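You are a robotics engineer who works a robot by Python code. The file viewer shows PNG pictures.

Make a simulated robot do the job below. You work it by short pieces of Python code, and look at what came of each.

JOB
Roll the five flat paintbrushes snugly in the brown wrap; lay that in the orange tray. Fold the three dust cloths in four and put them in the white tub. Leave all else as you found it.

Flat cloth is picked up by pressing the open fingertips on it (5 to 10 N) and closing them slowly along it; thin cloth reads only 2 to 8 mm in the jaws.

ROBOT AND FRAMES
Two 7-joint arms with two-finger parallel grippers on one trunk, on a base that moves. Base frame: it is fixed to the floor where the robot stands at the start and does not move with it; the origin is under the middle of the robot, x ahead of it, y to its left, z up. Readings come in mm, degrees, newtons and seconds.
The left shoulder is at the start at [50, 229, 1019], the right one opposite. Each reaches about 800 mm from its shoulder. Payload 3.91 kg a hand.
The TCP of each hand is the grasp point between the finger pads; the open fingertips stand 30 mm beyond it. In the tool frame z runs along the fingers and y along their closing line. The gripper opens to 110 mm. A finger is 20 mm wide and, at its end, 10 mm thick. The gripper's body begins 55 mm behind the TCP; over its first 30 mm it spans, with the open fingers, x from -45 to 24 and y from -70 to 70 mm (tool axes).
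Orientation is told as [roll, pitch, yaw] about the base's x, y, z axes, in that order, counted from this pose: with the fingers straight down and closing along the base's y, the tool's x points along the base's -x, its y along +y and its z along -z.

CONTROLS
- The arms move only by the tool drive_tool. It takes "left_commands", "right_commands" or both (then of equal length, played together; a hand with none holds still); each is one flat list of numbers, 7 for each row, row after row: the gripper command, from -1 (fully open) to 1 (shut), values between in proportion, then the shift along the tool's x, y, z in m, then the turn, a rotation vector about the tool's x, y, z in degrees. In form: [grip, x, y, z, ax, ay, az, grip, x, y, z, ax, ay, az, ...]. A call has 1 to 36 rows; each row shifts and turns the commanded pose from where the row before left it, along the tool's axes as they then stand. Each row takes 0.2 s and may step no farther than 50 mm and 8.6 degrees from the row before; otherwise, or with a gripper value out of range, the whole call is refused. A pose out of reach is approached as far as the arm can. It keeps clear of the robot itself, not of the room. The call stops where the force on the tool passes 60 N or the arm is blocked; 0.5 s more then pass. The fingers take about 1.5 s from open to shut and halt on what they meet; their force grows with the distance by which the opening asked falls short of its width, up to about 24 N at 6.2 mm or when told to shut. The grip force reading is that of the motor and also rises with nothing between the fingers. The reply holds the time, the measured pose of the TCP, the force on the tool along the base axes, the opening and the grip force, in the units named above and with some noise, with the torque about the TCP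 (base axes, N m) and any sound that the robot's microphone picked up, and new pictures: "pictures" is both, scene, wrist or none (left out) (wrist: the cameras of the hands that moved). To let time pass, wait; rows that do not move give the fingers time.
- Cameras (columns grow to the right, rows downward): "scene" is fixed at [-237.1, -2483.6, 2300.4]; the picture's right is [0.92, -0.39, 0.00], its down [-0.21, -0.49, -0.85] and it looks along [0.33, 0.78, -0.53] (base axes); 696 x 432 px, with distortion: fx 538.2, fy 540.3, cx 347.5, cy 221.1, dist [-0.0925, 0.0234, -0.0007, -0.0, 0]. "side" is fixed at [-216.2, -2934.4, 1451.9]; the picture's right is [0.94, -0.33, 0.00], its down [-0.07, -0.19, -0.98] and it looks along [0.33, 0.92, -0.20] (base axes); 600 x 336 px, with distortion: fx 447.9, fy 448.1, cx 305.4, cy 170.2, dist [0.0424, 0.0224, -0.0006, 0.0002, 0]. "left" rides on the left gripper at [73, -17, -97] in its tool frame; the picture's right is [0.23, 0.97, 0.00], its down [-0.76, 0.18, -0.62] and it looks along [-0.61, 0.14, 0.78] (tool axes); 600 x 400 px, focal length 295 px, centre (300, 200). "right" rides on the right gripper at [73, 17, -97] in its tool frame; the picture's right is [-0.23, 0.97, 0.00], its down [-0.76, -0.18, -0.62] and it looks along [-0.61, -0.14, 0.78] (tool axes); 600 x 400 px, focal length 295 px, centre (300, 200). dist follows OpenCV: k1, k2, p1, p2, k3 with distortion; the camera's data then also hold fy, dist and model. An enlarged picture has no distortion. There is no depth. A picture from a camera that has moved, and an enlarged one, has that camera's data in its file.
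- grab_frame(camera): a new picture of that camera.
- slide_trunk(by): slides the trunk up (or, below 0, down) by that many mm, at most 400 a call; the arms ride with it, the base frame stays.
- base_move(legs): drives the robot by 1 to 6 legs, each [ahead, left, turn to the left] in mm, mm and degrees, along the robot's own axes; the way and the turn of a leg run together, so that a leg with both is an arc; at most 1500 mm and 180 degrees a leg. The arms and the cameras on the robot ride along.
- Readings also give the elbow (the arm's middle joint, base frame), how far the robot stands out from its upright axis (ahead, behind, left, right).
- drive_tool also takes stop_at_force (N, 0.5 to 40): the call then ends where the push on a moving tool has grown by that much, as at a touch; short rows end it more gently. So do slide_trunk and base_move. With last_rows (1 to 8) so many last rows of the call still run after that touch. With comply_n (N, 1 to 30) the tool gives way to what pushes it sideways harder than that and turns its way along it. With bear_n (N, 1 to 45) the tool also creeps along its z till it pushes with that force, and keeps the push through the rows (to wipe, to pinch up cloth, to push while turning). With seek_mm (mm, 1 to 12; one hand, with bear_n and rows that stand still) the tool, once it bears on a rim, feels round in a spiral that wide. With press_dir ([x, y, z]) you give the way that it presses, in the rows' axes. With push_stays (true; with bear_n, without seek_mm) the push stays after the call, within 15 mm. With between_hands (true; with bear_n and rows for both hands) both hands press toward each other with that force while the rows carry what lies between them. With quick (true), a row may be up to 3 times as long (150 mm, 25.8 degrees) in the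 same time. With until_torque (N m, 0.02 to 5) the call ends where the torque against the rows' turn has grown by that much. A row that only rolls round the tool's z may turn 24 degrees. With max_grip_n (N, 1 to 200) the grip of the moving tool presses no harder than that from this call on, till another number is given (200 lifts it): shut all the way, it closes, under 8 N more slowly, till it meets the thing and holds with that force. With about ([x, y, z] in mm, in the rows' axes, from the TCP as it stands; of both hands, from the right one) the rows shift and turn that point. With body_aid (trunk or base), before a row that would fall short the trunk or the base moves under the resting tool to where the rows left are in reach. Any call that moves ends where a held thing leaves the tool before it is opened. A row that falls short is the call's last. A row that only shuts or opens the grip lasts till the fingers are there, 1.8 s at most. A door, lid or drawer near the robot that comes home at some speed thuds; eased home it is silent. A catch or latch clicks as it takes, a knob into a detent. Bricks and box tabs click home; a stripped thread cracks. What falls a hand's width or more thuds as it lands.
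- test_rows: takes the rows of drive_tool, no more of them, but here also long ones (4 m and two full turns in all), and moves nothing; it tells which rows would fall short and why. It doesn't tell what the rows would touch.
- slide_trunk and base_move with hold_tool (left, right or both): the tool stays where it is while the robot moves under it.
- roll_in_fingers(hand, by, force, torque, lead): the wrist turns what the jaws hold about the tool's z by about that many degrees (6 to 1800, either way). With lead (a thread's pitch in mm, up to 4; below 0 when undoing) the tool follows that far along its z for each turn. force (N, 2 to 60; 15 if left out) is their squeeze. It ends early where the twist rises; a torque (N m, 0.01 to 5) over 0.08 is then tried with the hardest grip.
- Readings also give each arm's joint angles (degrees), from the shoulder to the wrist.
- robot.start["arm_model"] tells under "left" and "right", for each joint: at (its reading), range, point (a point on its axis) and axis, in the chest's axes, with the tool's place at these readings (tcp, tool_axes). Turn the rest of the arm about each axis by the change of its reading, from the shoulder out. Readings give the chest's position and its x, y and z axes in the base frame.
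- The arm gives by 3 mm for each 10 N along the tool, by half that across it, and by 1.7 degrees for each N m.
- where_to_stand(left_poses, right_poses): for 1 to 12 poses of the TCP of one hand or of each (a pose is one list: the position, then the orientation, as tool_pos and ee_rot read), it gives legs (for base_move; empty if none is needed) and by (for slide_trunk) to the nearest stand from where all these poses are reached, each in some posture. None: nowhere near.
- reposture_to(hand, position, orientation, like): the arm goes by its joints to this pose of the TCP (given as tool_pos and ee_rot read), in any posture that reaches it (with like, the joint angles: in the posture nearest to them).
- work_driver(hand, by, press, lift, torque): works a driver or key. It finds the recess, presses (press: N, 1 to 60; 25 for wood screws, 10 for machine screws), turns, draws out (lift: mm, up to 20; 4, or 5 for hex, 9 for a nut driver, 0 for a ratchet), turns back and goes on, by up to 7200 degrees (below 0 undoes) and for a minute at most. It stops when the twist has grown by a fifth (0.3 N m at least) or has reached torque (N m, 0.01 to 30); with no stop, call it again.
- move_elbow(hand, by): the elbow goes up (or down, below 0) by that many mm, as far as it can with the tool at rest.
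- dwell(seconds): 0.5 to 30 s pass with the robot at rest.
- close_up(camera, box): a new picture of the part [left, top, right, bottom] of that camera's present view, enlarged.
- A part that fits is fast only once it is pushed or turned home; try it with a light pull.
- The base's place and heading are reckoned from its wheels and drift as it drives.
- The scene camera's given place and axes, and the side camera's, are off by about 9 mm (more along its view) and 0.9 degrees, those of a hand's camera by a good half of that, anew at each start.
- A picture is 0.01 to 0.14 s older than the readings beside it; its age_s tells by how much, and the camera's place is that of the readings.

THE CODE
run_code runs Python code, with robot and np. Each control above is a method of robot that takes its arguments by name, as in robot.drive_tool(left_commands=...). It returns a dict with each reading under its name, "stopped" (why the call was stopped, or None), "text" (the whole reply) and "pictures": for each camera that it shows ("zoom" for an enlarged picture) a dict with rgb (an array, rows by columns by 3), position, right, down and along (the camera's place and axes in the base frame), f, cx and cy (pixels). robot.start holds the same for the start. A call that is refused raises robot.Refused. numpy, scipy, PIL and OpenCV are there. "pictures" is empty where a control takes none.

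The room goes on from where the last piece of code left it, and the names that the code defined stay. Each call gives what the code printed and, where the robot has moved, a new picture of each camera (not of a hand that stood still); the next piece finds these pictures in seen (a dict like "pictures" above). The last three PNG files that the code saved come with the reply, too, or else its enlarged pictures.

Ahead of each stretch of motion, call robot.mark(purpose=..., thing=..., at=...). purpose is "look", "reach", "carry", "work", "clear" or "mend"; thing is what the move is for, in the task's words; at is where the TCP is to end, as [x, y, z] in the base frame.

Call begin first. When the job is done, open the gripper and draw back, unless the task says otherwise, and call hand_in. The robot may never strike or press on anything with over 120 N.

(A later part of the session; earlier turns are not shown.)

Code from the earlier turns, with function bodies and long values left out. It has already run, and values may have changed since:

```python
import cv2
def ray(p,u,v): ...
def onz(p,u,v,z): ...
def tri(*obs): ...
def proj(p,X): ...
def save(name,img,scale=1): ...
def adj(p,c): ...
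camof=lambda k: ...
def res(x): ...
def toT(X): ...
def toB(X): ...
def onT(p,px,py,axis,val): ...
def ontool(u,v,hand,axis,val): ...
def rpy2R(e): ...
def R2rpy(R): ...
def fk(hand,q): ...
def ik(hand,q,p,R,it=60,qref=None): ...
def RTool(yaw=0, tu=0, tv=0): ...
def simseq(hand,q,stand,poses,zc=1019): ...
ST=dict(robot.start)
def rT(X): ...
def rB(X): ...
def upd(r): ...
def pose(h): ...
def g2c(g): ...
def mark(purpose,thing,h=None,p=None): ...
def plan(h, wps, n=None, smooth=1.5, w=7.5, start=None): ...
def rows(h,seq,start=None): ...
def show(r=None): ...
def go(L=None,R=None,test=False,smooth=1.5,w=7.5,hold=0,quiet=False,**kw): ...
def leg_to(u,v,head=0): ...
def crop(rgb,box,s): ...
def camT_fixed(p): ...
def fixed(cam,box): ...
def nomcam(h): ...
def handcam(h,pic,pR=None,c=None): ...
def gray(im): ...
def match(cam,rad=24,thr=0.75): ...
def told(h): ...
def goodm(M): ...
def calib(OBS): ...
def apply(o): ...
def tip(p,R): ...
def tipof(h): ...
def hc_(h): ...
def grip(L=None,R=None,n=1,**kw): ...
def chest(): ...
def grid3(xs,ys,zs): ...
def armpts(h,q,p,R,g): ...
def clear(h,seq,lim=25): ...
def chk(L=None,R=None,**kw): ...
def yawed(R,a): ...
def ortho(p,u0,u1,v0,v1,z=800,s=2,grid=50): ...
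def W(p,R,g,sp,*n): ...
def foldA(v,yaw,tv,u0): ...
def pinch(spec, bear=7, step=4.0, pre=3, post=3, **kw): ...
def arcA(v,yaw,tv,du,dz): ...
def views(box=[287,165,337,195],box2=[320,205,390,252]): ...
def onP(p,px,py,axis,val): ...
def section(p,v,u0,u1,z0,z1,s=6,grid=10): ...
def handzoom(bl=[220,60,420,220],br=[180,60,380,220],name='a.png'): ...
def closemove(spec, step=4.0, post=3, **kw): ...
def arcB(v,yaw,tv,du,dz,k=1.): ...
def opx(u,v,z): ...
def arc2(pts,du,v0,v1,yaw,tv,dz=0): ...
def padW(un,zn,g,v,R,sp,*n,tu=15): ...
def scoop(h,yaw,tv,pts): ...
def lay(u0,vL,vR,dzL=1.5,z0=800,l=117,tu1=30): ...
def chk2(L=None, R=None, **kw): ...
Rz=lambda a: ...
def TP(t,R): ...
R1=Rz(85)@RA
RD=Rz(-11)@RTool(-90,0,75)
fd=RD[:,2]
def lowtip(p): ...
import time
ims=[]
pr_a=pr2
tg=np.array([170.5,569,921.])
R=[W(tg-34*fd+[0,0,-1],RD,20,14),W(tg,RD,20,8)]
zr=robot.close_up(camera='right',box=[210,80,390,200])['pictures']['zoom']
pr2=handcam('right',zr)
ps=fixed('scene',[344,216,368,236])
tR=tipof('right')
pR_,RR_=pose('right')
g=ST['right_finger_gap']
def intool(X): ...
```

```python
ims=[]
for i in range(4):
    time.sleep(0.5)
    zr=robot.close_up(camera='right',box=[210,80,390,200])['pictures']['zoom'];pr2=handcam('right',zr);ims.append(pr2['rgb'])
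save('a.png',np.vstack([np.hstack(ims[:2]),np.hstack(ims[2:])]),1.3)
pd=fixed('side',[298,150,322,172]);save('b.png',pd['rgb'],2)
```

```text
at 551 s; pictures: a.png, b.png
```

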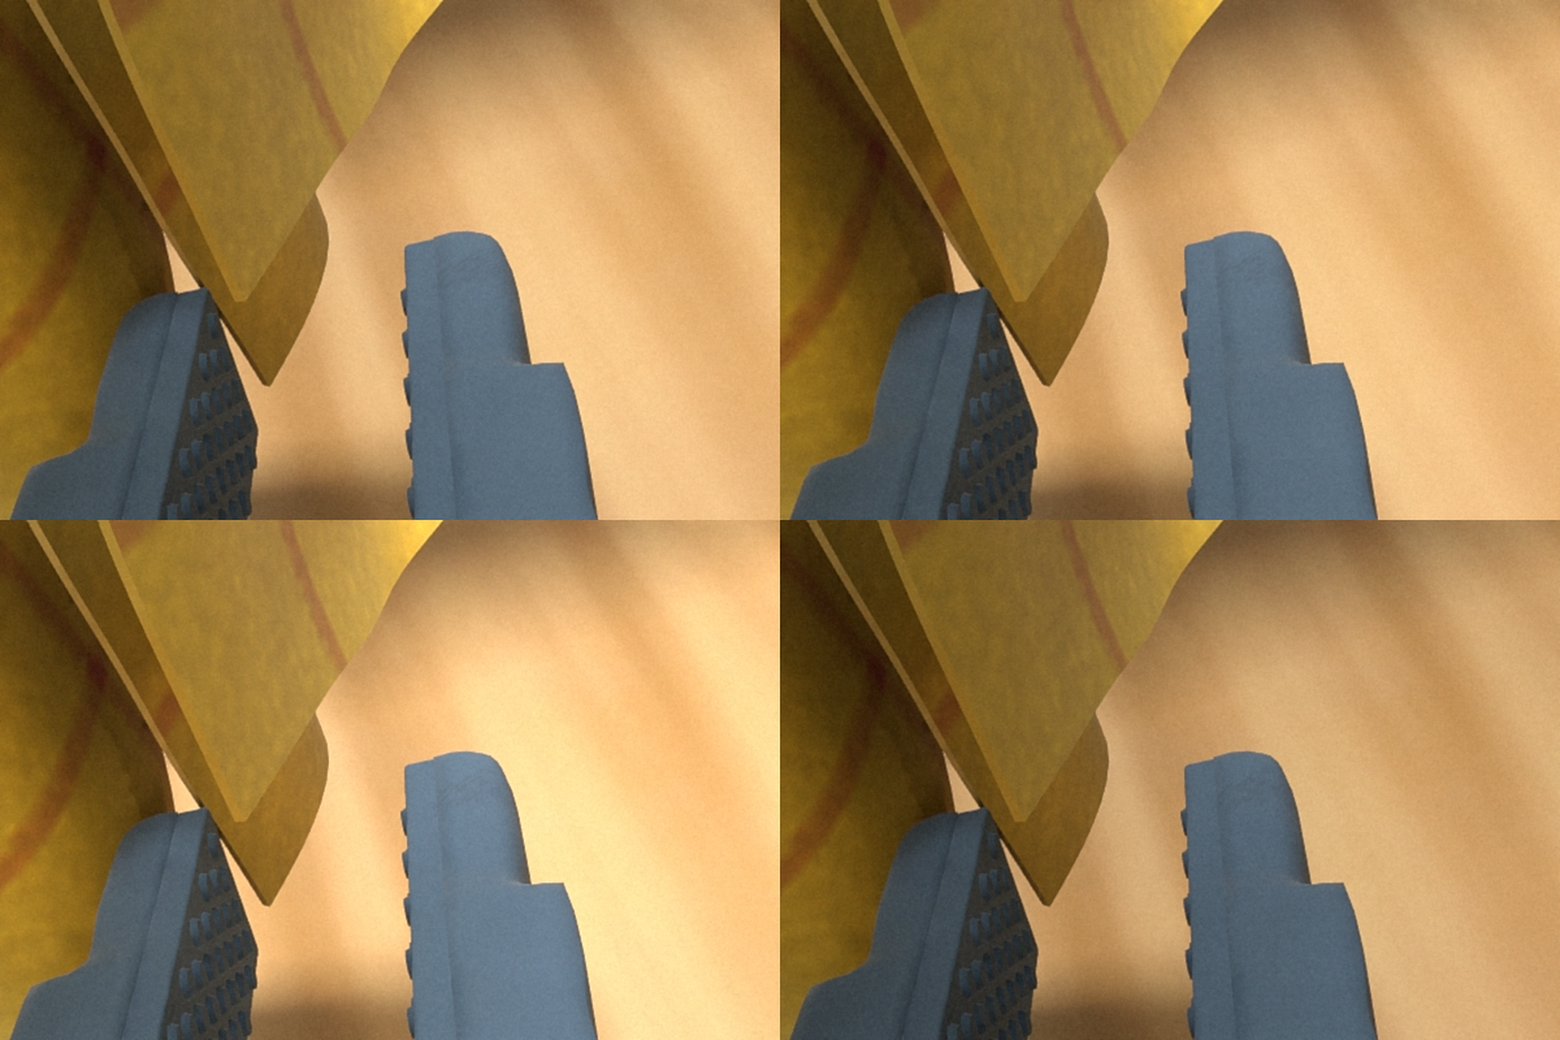

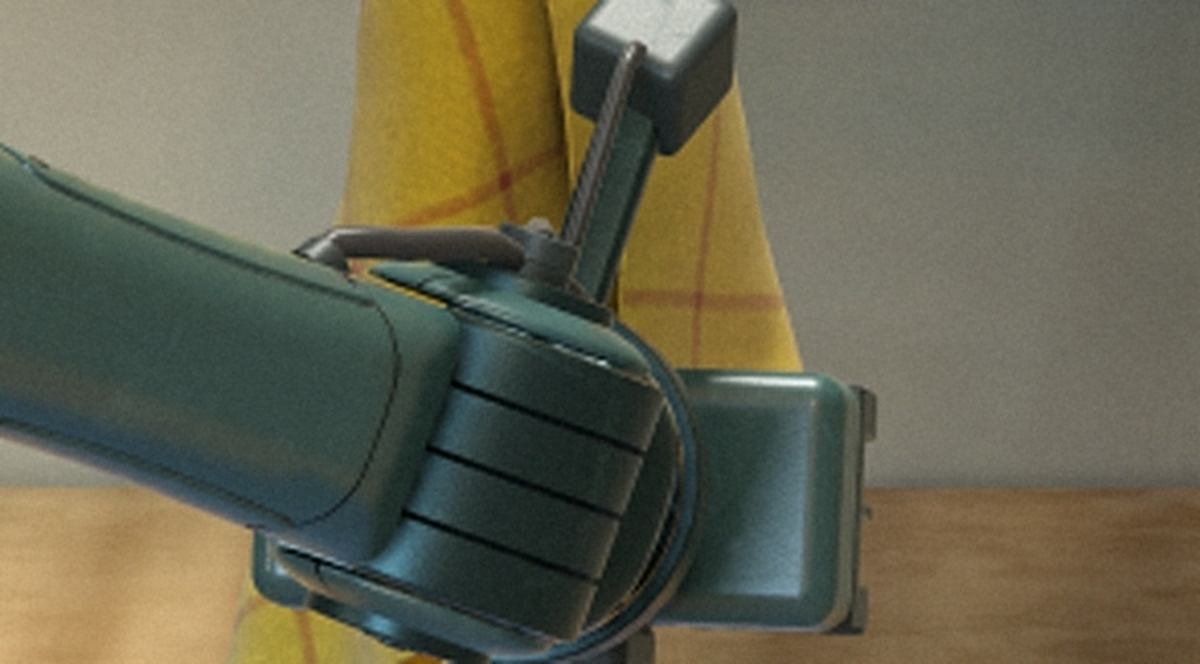

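```python
for nm,a,b in(('D',(613,552),(413,594)),('B',(562,285),(370,462)),('Dline',(512,278),(246,325)),('Bline',(655,160),(528,226))):
    X,e=tri((pr_a,a[0]/2,a[1]/2),(pr2,b[0]/2,b[1]/2));print(nm,X.round(1),e,intool(X))
for nm,px,zs in(('D',(413,594),(909,913,917,921)),('B',(370,462),(935,939,943,947)),('E1',(528,226),(932,936,940,944))):
    for z in zs:
        X=onz(pr2,px[0]/2,px[1]/2,z);print(nm,X.round(1),intool(X))
zl=robot.close_up(camera='left',box=[220,0,400,150])['pictures']['zoom'];pl=handcam('left',zl)
im=pl['rgb'].astype(float);im=np.clip((im/255)**2*255,0,255).astype(np.uint8);save('c.png',im,2)
```

```text
D [162.6 608.4 873.1] [5.7, 5.7] [-37.4 -15.1  49. ]
B [166.3 550.9 945.2] [1.9, 1.9] [ 18.   -0.7 -23.4]
Dline [161.3 574.2 937.1] [4.8, 4.8] [ 15.8 -10.   -0.1]
Bline [180.6 575.2 940. ] [1.7, 1.7] [19.8  8.8  3.6]
D [161.4 577.3 909. ] [-10.6 -10.4  10. ]
D [161.8 573.2 913. ] [-7.7 -9.3  5.2]
D [162.2 569.2 917. ] [-4.9 -8.2  0.4]
D [162.6 565.2 921. ] [-2.  -7.  -4.4]
B [163.5 564.4 935. ] [11.4 -5.9 -8.6]
B [164.  559.7 939. ] [ 14.1  -4.7 -13.9]
B [164.4 555.1 943. ] [ 16.8  -3.4 -19.3]
B [164.8 550.5 947. ] [ 19.5  -2.1 -24.6]
E1 [179.8 587.4 932. ] [15.1  5.6 17.1]
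E1 [179.5 581.9 936. ] [17.6  6.3 10.8]
E1 [179.1 576.4 940. ] [20.1  7.1  4.5]
E1 [178.8 571.  944. ] [22.5  7.8 -1.8]
at 551 s; pictures: c.png
```

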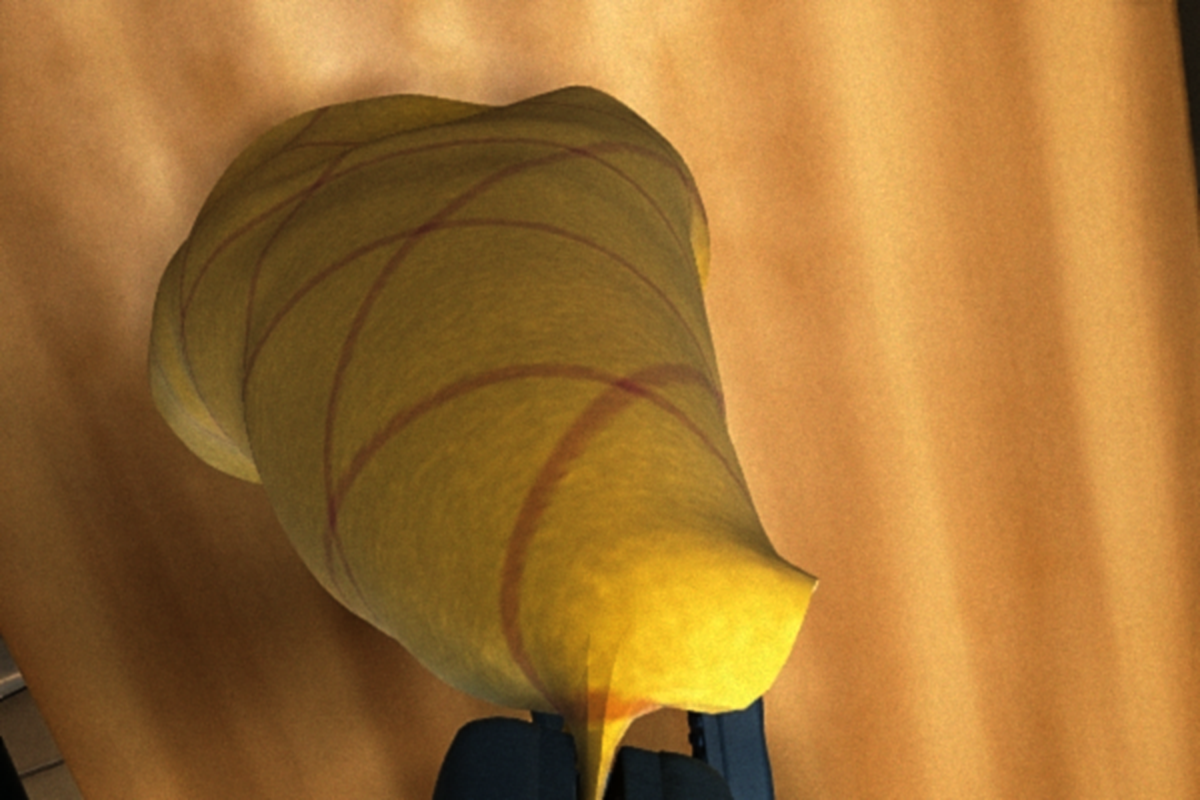

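```python
tg=tipof('right')+RD@np.array([26,1.5,0])
mark('reach','yellow dust cloth','right',tip(tg,RD))
go(None,[W(tg,RD,20,6)],hold=3,quiet=True);show()
time.sleep(1.5)
zr=robot.close_up(camera='right',box=[210,90,390,210])['pictures']['zoom'];pr2=handcam('right',zr);save('a.png',pr2['rgb'],2)
ps=fixed('scene',[344,214,368,234]);save('b.png',ps['rgb'],1.5)
```

```text
left [ 135.4  585.1 1179. ] z [0.15, 0.14, -0.98] y [0.85, -0.52, 0.06] gap 2.5 gf 24.1 F [ 0.4 -0.7 -0.2] elbow [ -46.5  813.9 1424. ] q [ 139.   -1. -121.   82.  -47.   78.  123.]
right [167.3 546.8 954.1] z [0.18, 0.95, -0.26] y [0.98, -0.19, -0.0] gap 20.1 gf 0.0 F [ 0.4 -0.2  0.1] elbow [ -56.7  156.  1108.1] q [  66.   50.  -93.   98.  -14.   26. -103.]
t 553.0 chest [-306.9  606.8 1198.6] stopped None
at 554 s; pictures: scene, right, side, a.png, b.png
```

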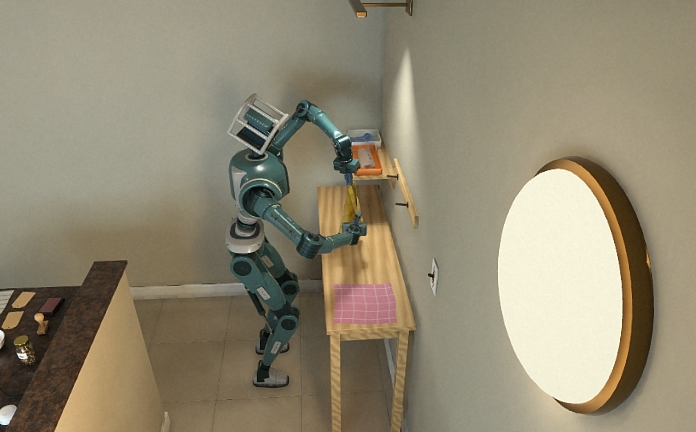

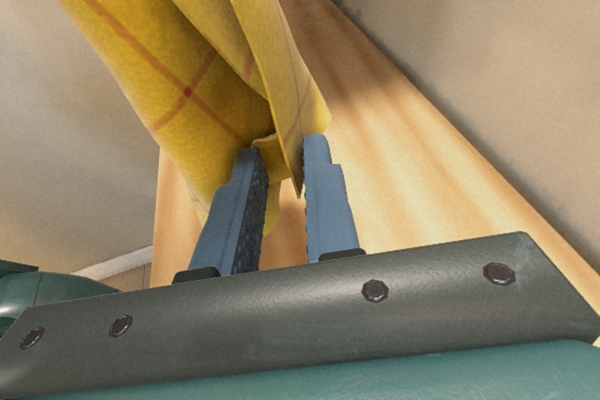

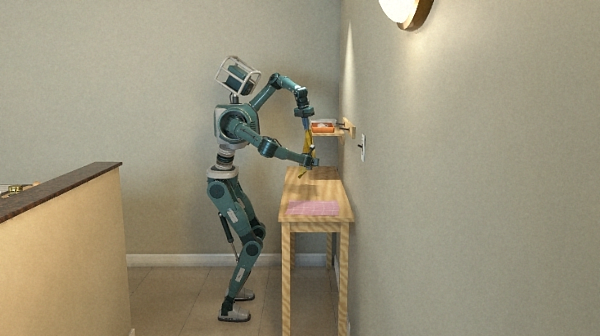

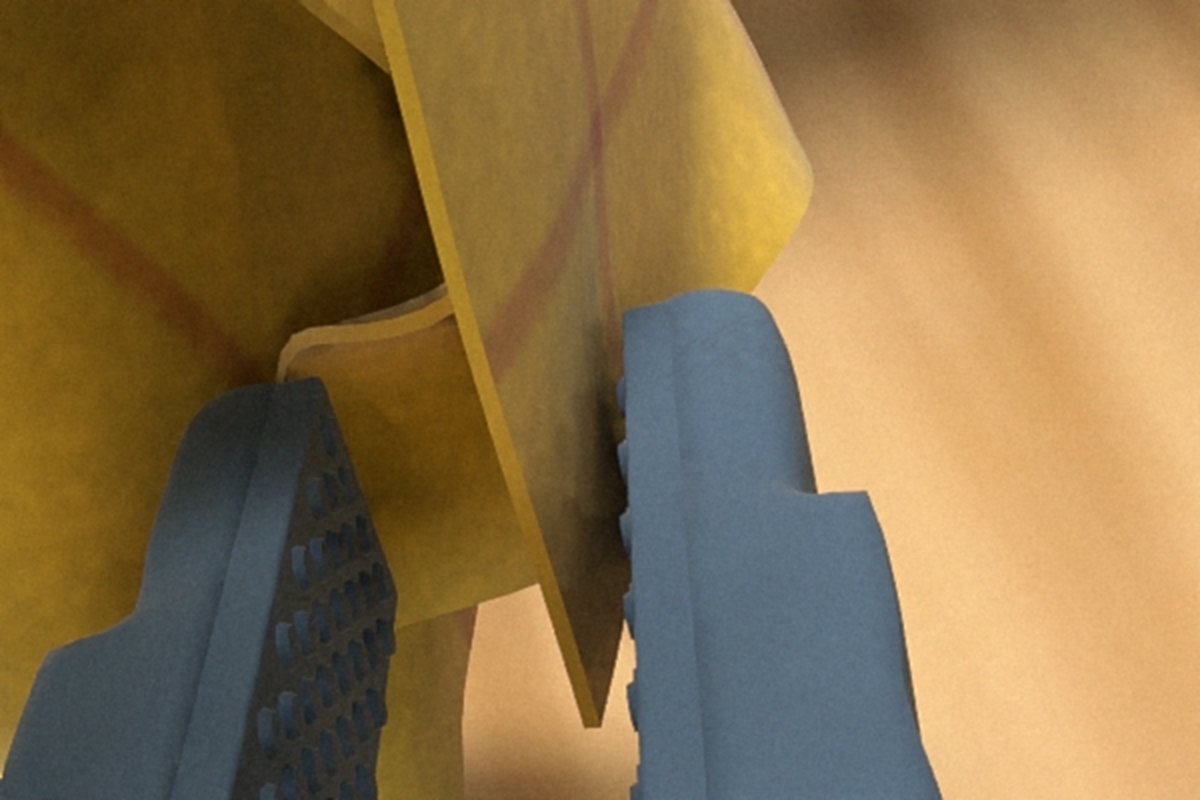

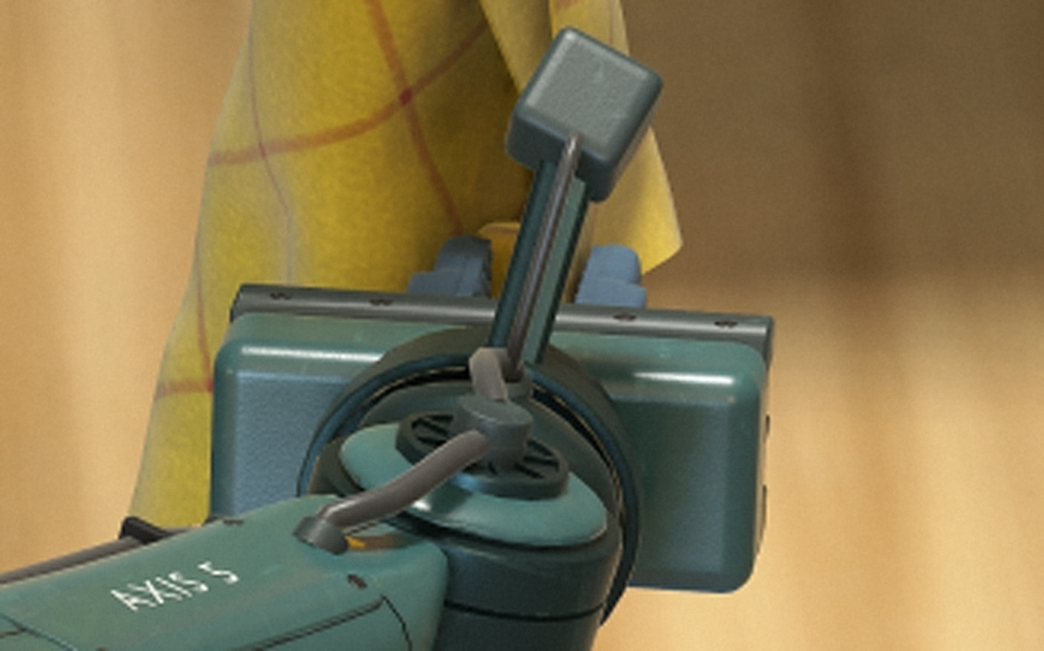

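```python
tR=tipof('right');pR_,RR_=pose('right')
o,d=ray(pr2,592/2,724/2);ot=RR_.T@(o-tR);dt=RR_.T@d
for y in(5,7,9):print((ot+dt*(y-ot[1])/dt[1]).round(1))
grip(None,0,n=2,max_grip_n=24);show()
zr=robot.close_up(camera='right',box=[210,90,390,210])['pictures']['zoom'];a=zr['rgb']
mark('work','yellow dust cloth','right',(160,510,975))
go(None,[W(tipof('right')-36*fd+[0,0,6],RD,0,12)],hold=2,quiet=True);show()
zr=robot.close_up(camera='right',box=[180,40,420,200])['pictures']['zoom'];save('a.png',np.hstack([a,zr['rgb']]),1.4)
```

```text
[ -8.3   5.  -23.5]
[  0.8   7.  -35.4]
[ 10.    9.  -47.4]
left [ 135.4  585.1 1179. ] z [0.15, 0.14, -0.98] y [0.85, -0.52, 0.06] gap 2.5 gf 24.1 F [ 0.4 -0.7 -0.1] elbow [ -46.5  813.9 1424. ] q [ 139.   -1. -121.   82.  -47.   78.  123.]
right [167.3 546.9 954. ] z [0.19, 0.95, -0.26] y [0.98, -0.19, 0.01] gap 2.2 gf 4.1 F [ 0.8 -0.1 -0.3] elbow [ -57.8  156.1 1107. ] q [  65.   50.  -93.   98.  -14.   26. -104.]
t 559.1 chest [-306.9  606.8 1198.6] stopped None
left [ 135.5  585.2 1179. ] z [0.15, 0.14, -0.98] y [0.85, -0.52, 0.06] gap 2.5 gf 23.8 F [ 0.4 -0.6 -0.2] elbow [ -46.5  813.9 1424. ] q [ 139.   -1. -121.   82.  -47.   78.  123.]
right [160.6 512.2 969.8] z [0.19, 0.95, -0.26] y [0.98, -0.19, -0.0] gap 2.2 gf 4.1 F [ 0.3 -0.3  0.2] elbow [ -77.9  134.1 1122.1] q [  67.   56.  -93.  100.  -15.   30. -102.]
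t 560.6 chest [-306.9  606.8 1198.6] stopped None
at 561 s; pictures: scene, right, side, a.png
```

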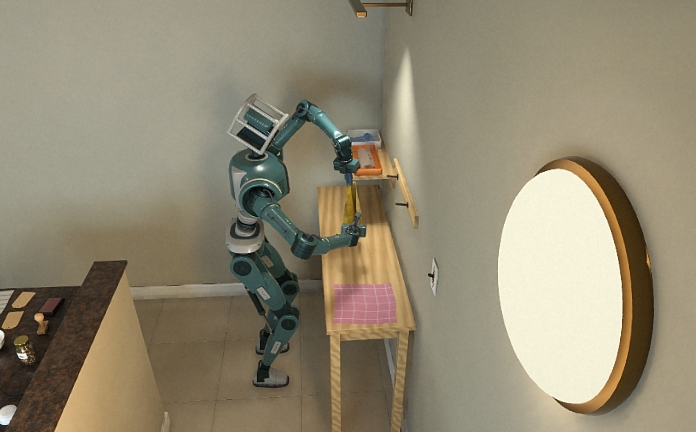

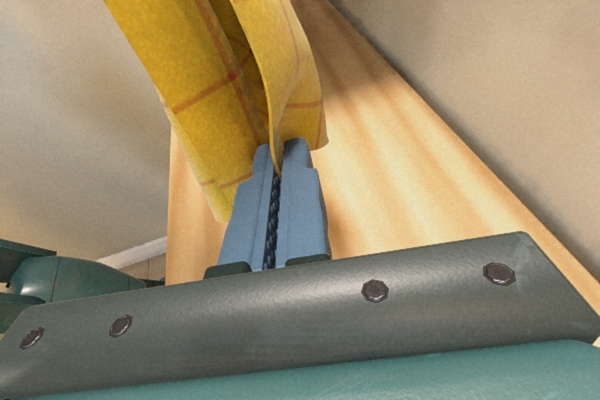

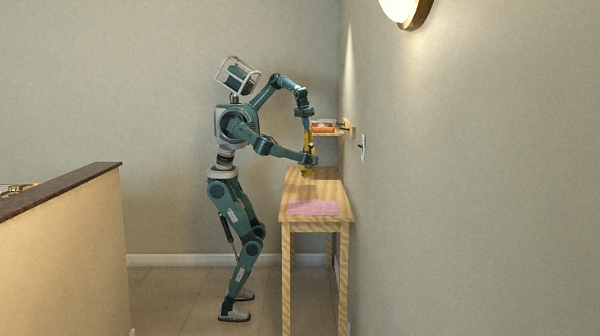

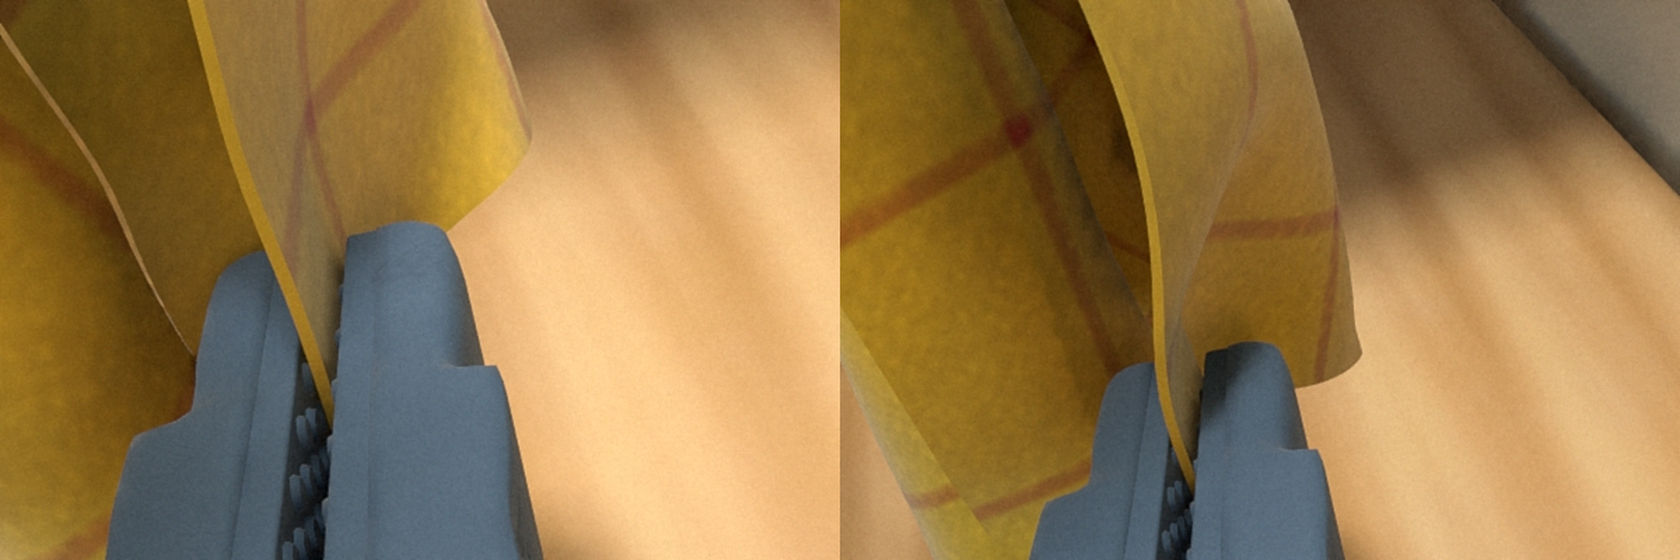

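```python
L=[W((128,592,1140),Rz(-45)@R1,0,14),W((105,590,1110),RTool(150,3,0),0,14),W((78,582,1078),RTool(112,0,-2),0,14),W((60,575,1062),RTool(90,0,-2),0,12)]
R=[W((146,492,975),Rz(-8)@RTool(-90,0,60),0,14,6),W((115,432,1000),Rz(-4)@RTool(-90,0,38),0,14,6),W((82,376,1040),RTool(-90,0,15),0,14,5),W((60,349,1061),RTool(-90,0,2),0,12,3)]
c=chk2(L,R)
S=go(L,R,test=True)
print([round(float(np.linalg.norm((a[0]+30*a[1][:,2])-(b[0]+15*b[1][:,2])))) for a,b in zip(S['left'],S['right'])])
```

```text
22 rows every row is in reach
left clear {} ikerr 0 q end [ 115.   11. -101.  102.  -67.   78.   -4.]
right clear {} ikerr 0 q end [ 135.   63. -126.  123.  -70.   83.  -37.]
between hands (21, 'cam', 'cam', 21)
22 rows every row is in reach
[195, 194, 193, 193, 193, 194, 194, 192, 190, 190, 190, 192, 194, 195, 197, 200, 205, 210, 215, 220, 225, 227]
at 564 s; pictures: scene, side
```

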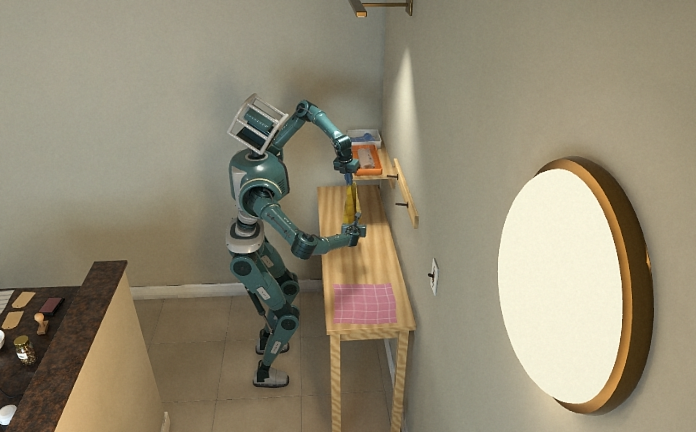

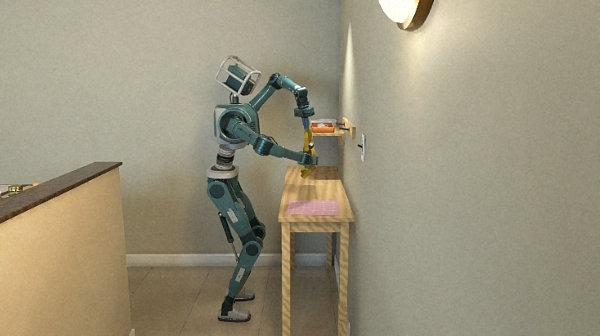

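```python
mark('work','yellow dust cloth','right',(60,348,1091))
go(L,R,hold=3,max_grip_n=21)
ps=fixed('scene',[300,170,390,280]);pd=fixed('side',[270,125,345,215])
a=section(pd,460,-60,200,780,1120,s=2.6,grid=20);b=section(ps,460,-60,200,780,1120,s=2.6,grid=20)
save('a.png',np.hstack([a,b]))
save('b.png',np.hstack([hc_('left')['rgb'],hc_('right')['rgb']]),1.5)
```

```text
left [  59.8  575.7 1092.3] z [-0.0, -0.04, -1.0] y [-1.0, -0.0, 0.0] gap 2.5 gf 24.0 F [ 0.3 -0.4  0. ] elbow [  21.5  881.1 1325. ] q [ 115.   12. -101.  102.  -67.   78.   -4.]
right [  60.6  348.2 1091.7] z [-0.0, 0.03, -1.0] y [1.0, -0.0, -0.0] gap 1.9 gf 23.8 F [ 0.4 -0.2  0. ] elbow [-132.7  111.6 1301. ] q [ 134.   63. -125.  123.  -70.   84.  -36.]
t 569.4 chest [-306.9  606.7 1199.2] stopped None
  > left joints allow a turn about the tool's z of: [170.0, -220.0]
  > right joints allow a turn about the tool's z of: [210.0, -130.0]
  > stops so far: 1
at 570 s; pictures: scene, right, left, side, a.png, b.png
```

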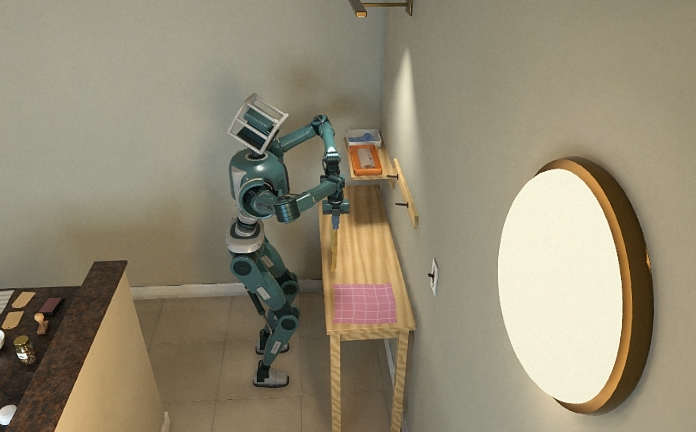

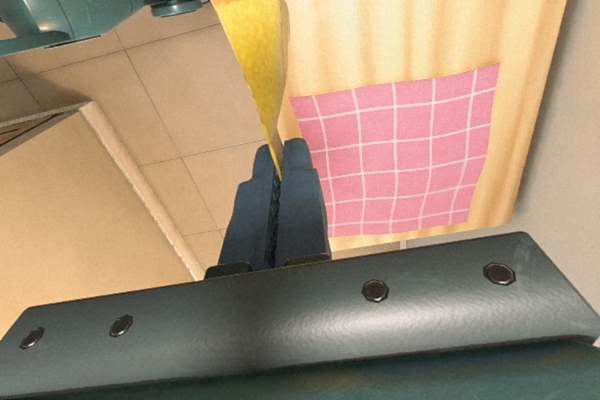

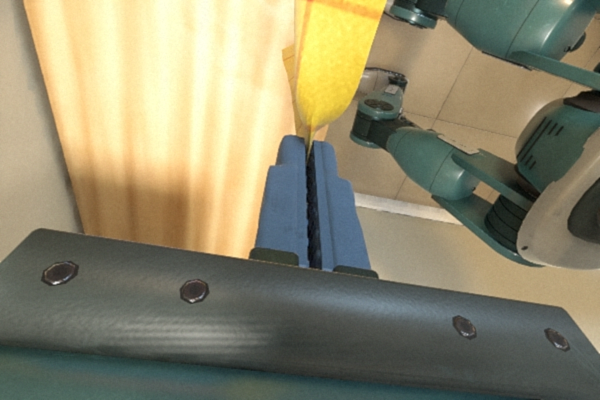

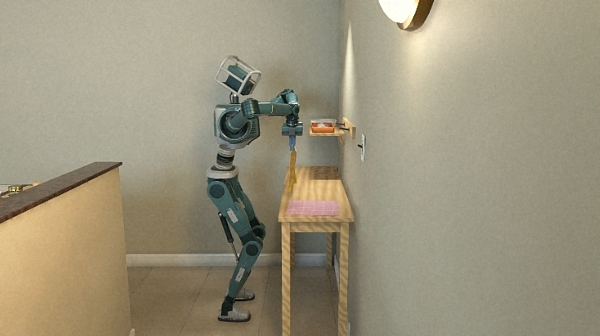

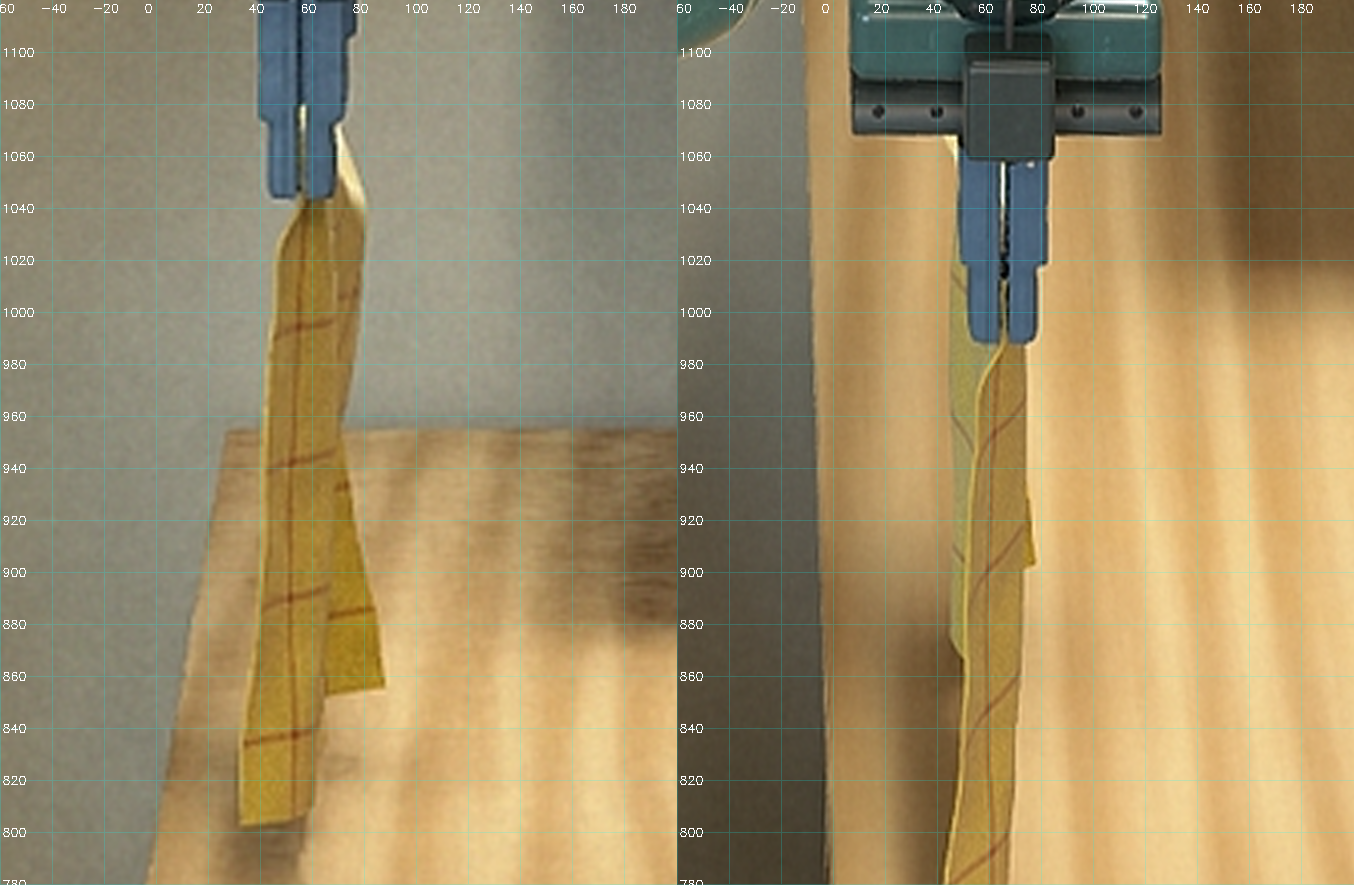

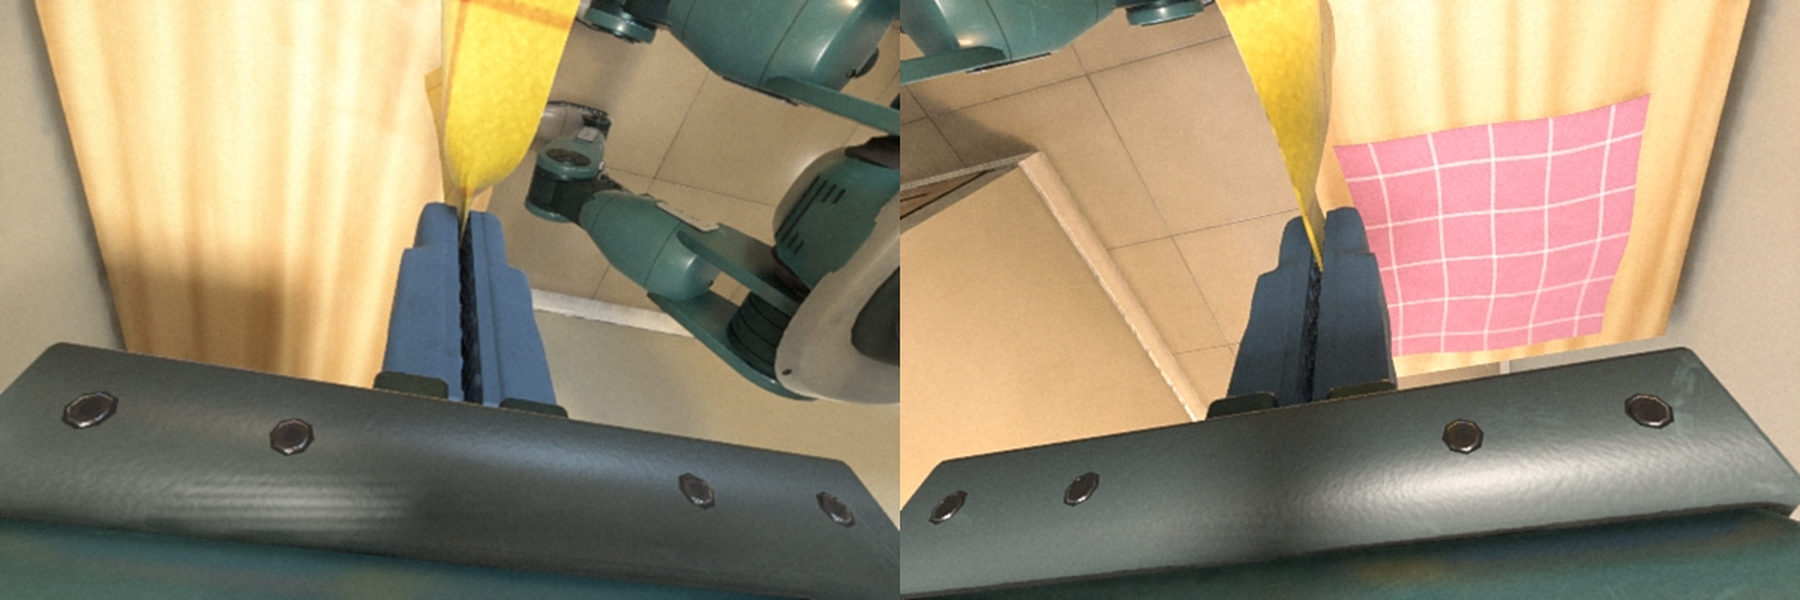

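```python
vL,vR=579,343
def both(pts,dzL=1.0):
    return ([W((u,vL,z+dzL),RTool(90,t,-2),0,sp) for u,z,t,sp in pts],[W((u,vR,z),RTool(-90,t,2),0,sp) for u,z,t,sp in pts])
L,R=both([(46,1044,0,10),(60,1026,0,12),(88,1006,2,16),(145,955,6,18),(205,902,10,14)])
c=chk2(L,R)
if c>10:
    mark('work','yellow dust cloth','left',(200,580,932))
    go(L,R,hold=2)
    ps=fixed('scene',[320,225,400,290]);pd=fixed('side',[280,160,345,210])
    a=ortho(ps,0,300,300,640,z=800.5,s=2.6,grid=20);b=section(pd,340,0,300,780,1000,s=2.6,grid=20)
    save('a.png',a);save('b.png',b)
    pl=hc_('left');pr=hc_('right')
    save('c.png',np.hstack([ortho(pl,0,260,460,640,z=800.5,s=3.4,grid=20),ortho(pr,0,260,280,460,z=800.5,s=3.4,grid=20)]))
```

```text
18 rows every row is in reach
left clear {} ikerr 0 q end [  97.    4. -115.   78.  -87.   62.  -17.]
right clear {} ikerr 0 q end [ 108.   48. -130.   98.  -88.   54.  -42.]
between hands (23, 'cam', 'cam', 0)
left [200.2 579.8 931.9] z [0.17, -0.03, -0.98] y [-0.99, 0.0, -0.17] gap 2.5 gf 24.0 F [ 0.1 -0.7  0.2] elbow [  50.1  843.3 1227.9] q [  97.    4. -115.   78.  -87.   63.  -17.]
right [200.3 342.7 931.2] z [0.17, 0.03, -0.99] y [0.99, 0.0, 0.17] gap 1.9 gf 23.7 F [-0.1 -0.3 -0.1] elbow [ -42.7  154.5 1235.1] q [ 103.   50. -122.   98.  -91.   59.  -42.]
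t 574.7 chest [-306.9  606.9 1198.4] stopped None
  > left joints allow a turn about the tool's z of: [150.0, -190.0]
  > right joints allow a turn about the tool's z of: [210.0, -130.0]
  > stops so far: 1
at 575 s; pictures: scene, right, left, side, a.png, b.png, c.png
```

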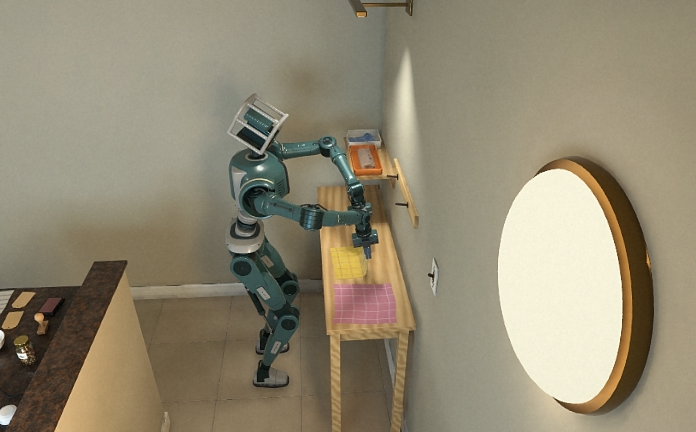

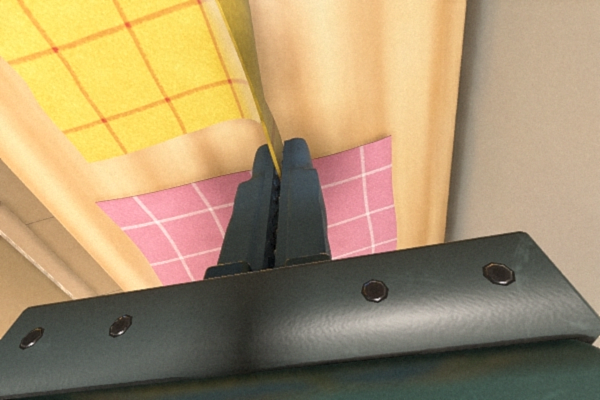

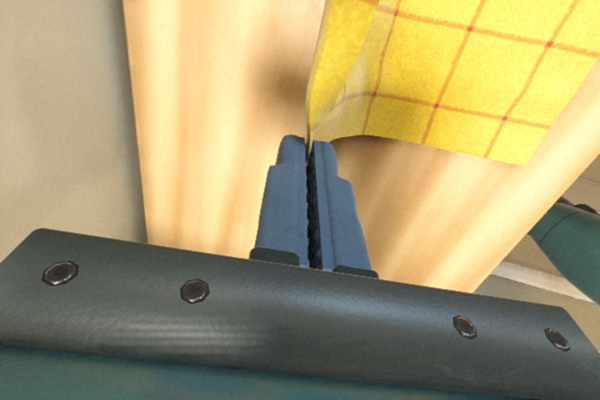

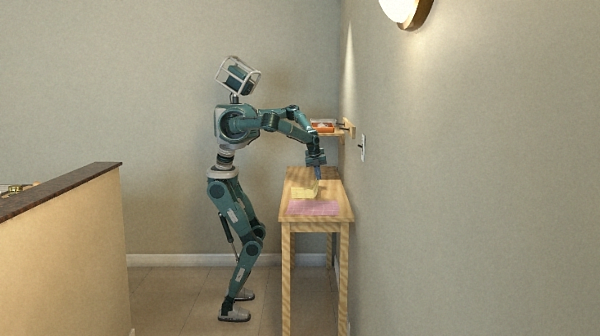

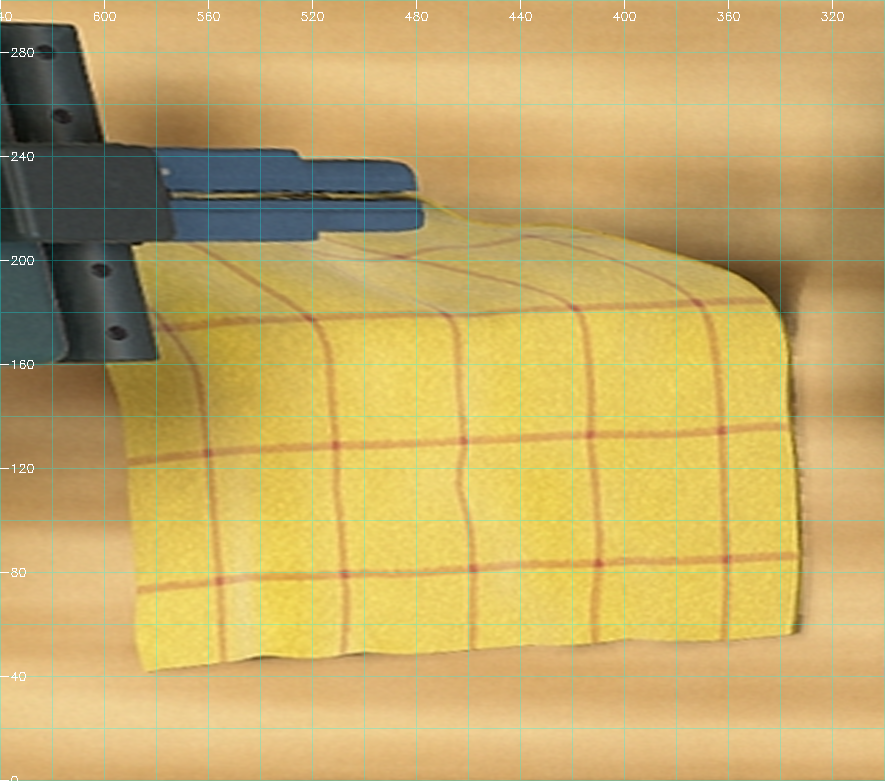

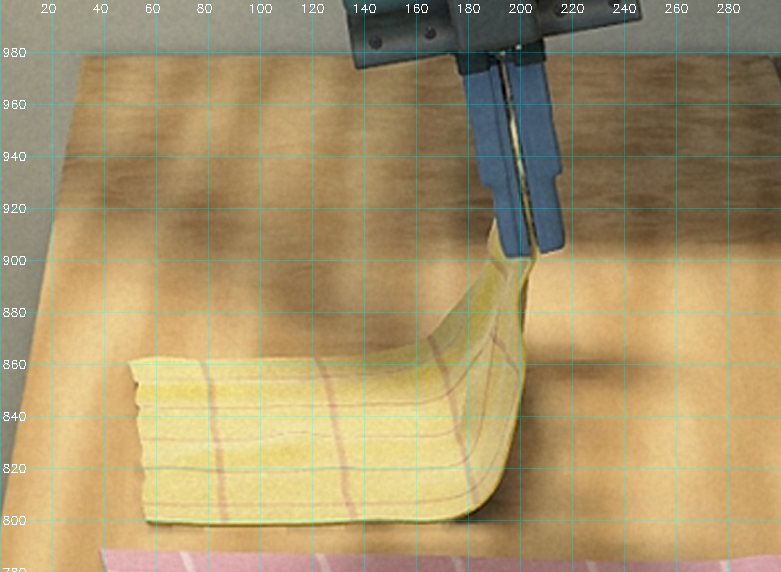

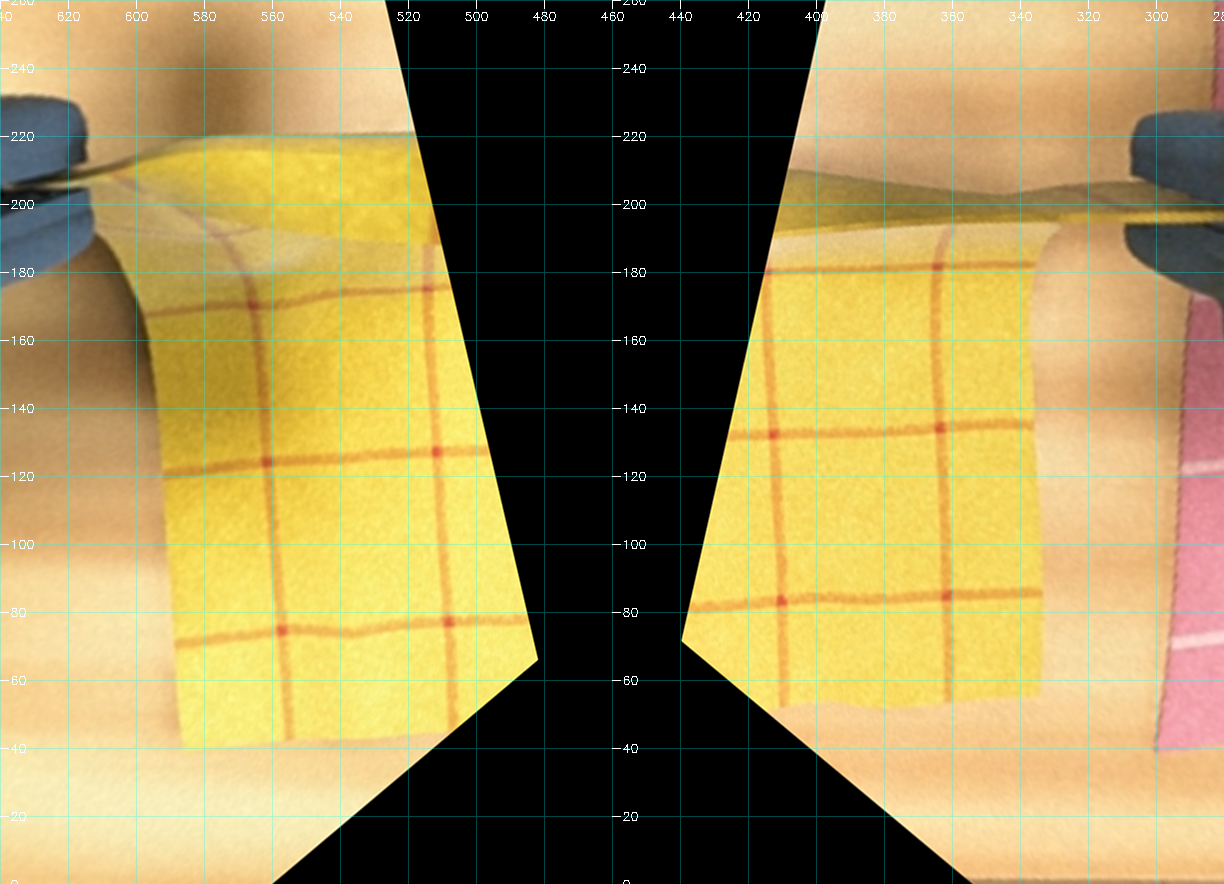

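```python
pts=[(168,897,14,16,0.3),(122,877,20,16,0.6),(88,843,26,14,0.9),(72,818,30,10,1),(68,809,30,6,1)]
L=[W((u,579-5*k,z+1),RTool(90+3.5*k,t,-2),0,sp) for u,z,t,sp,k in pts]
R=[W((u+14*k,343,z),RTool(-90+3.5*k,t,2),0,sp) for u,z,t,sp,k in pts]
c=chk2(L,R)
if c>4:
    mark('work','yellow dust cloth','left',(53,575,836))
    go(L,R,hold=1)
    pl=hc_('left');pr=hc_('right')
    save('c.png',np.hstack([ortho(pl,0,220,480,640,z=802,s=4,grid=20),ortho(pr,0,220,280,440,z=802,s=4,grid=20)]))
    pd=fixed('side',[280,175,330,210]);save('b.png',section(pd,340,0,240,780,920,s=4,grid=20))
```

```text
16 rows every row is in reach
left clear {} ikerr 0 q end [  91.   -5. -131.  109. -134.   67.   47.]
right clear {} ikerr 0 q end [  84.   66. -131.  128. -161.   52.    1.]
between hands (27, 'cam', 'cam', 10)
left [ 52.6 575.8 836.3] z [0.5, -0.04, -0.87] y [-0.87, -0.06, -0.5] gap 2.5 gf 24.3 F [ 0.4 -0.6  0.2] elbow [  49.   799.8 1190.9] q [  91.   -4. -131.  109. -135.   67.   47.]
right [ 67.3 341.8 834.5] z [0.51, 0.04, -0.86] y [0.86, 0.06, 0.51] gap 1.9 gf 24.6 F [0.3 0.4 0.1] elbow [-128.2   98.4 1155.9] q [  76.   68. -121.  128. -161.   54.   -3.]
t 578.3 chest [-306.9  606.9 1198. ] stopped None
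  > left joints allow a turn about the tool's z of: [240.0, -170.0]
  > right joints allow a turn about the tool's z of: [190.0, -180.0]
  > stops so far: 1
at 578 s; pictures: scene, right, left, side, c.png, b.png
```

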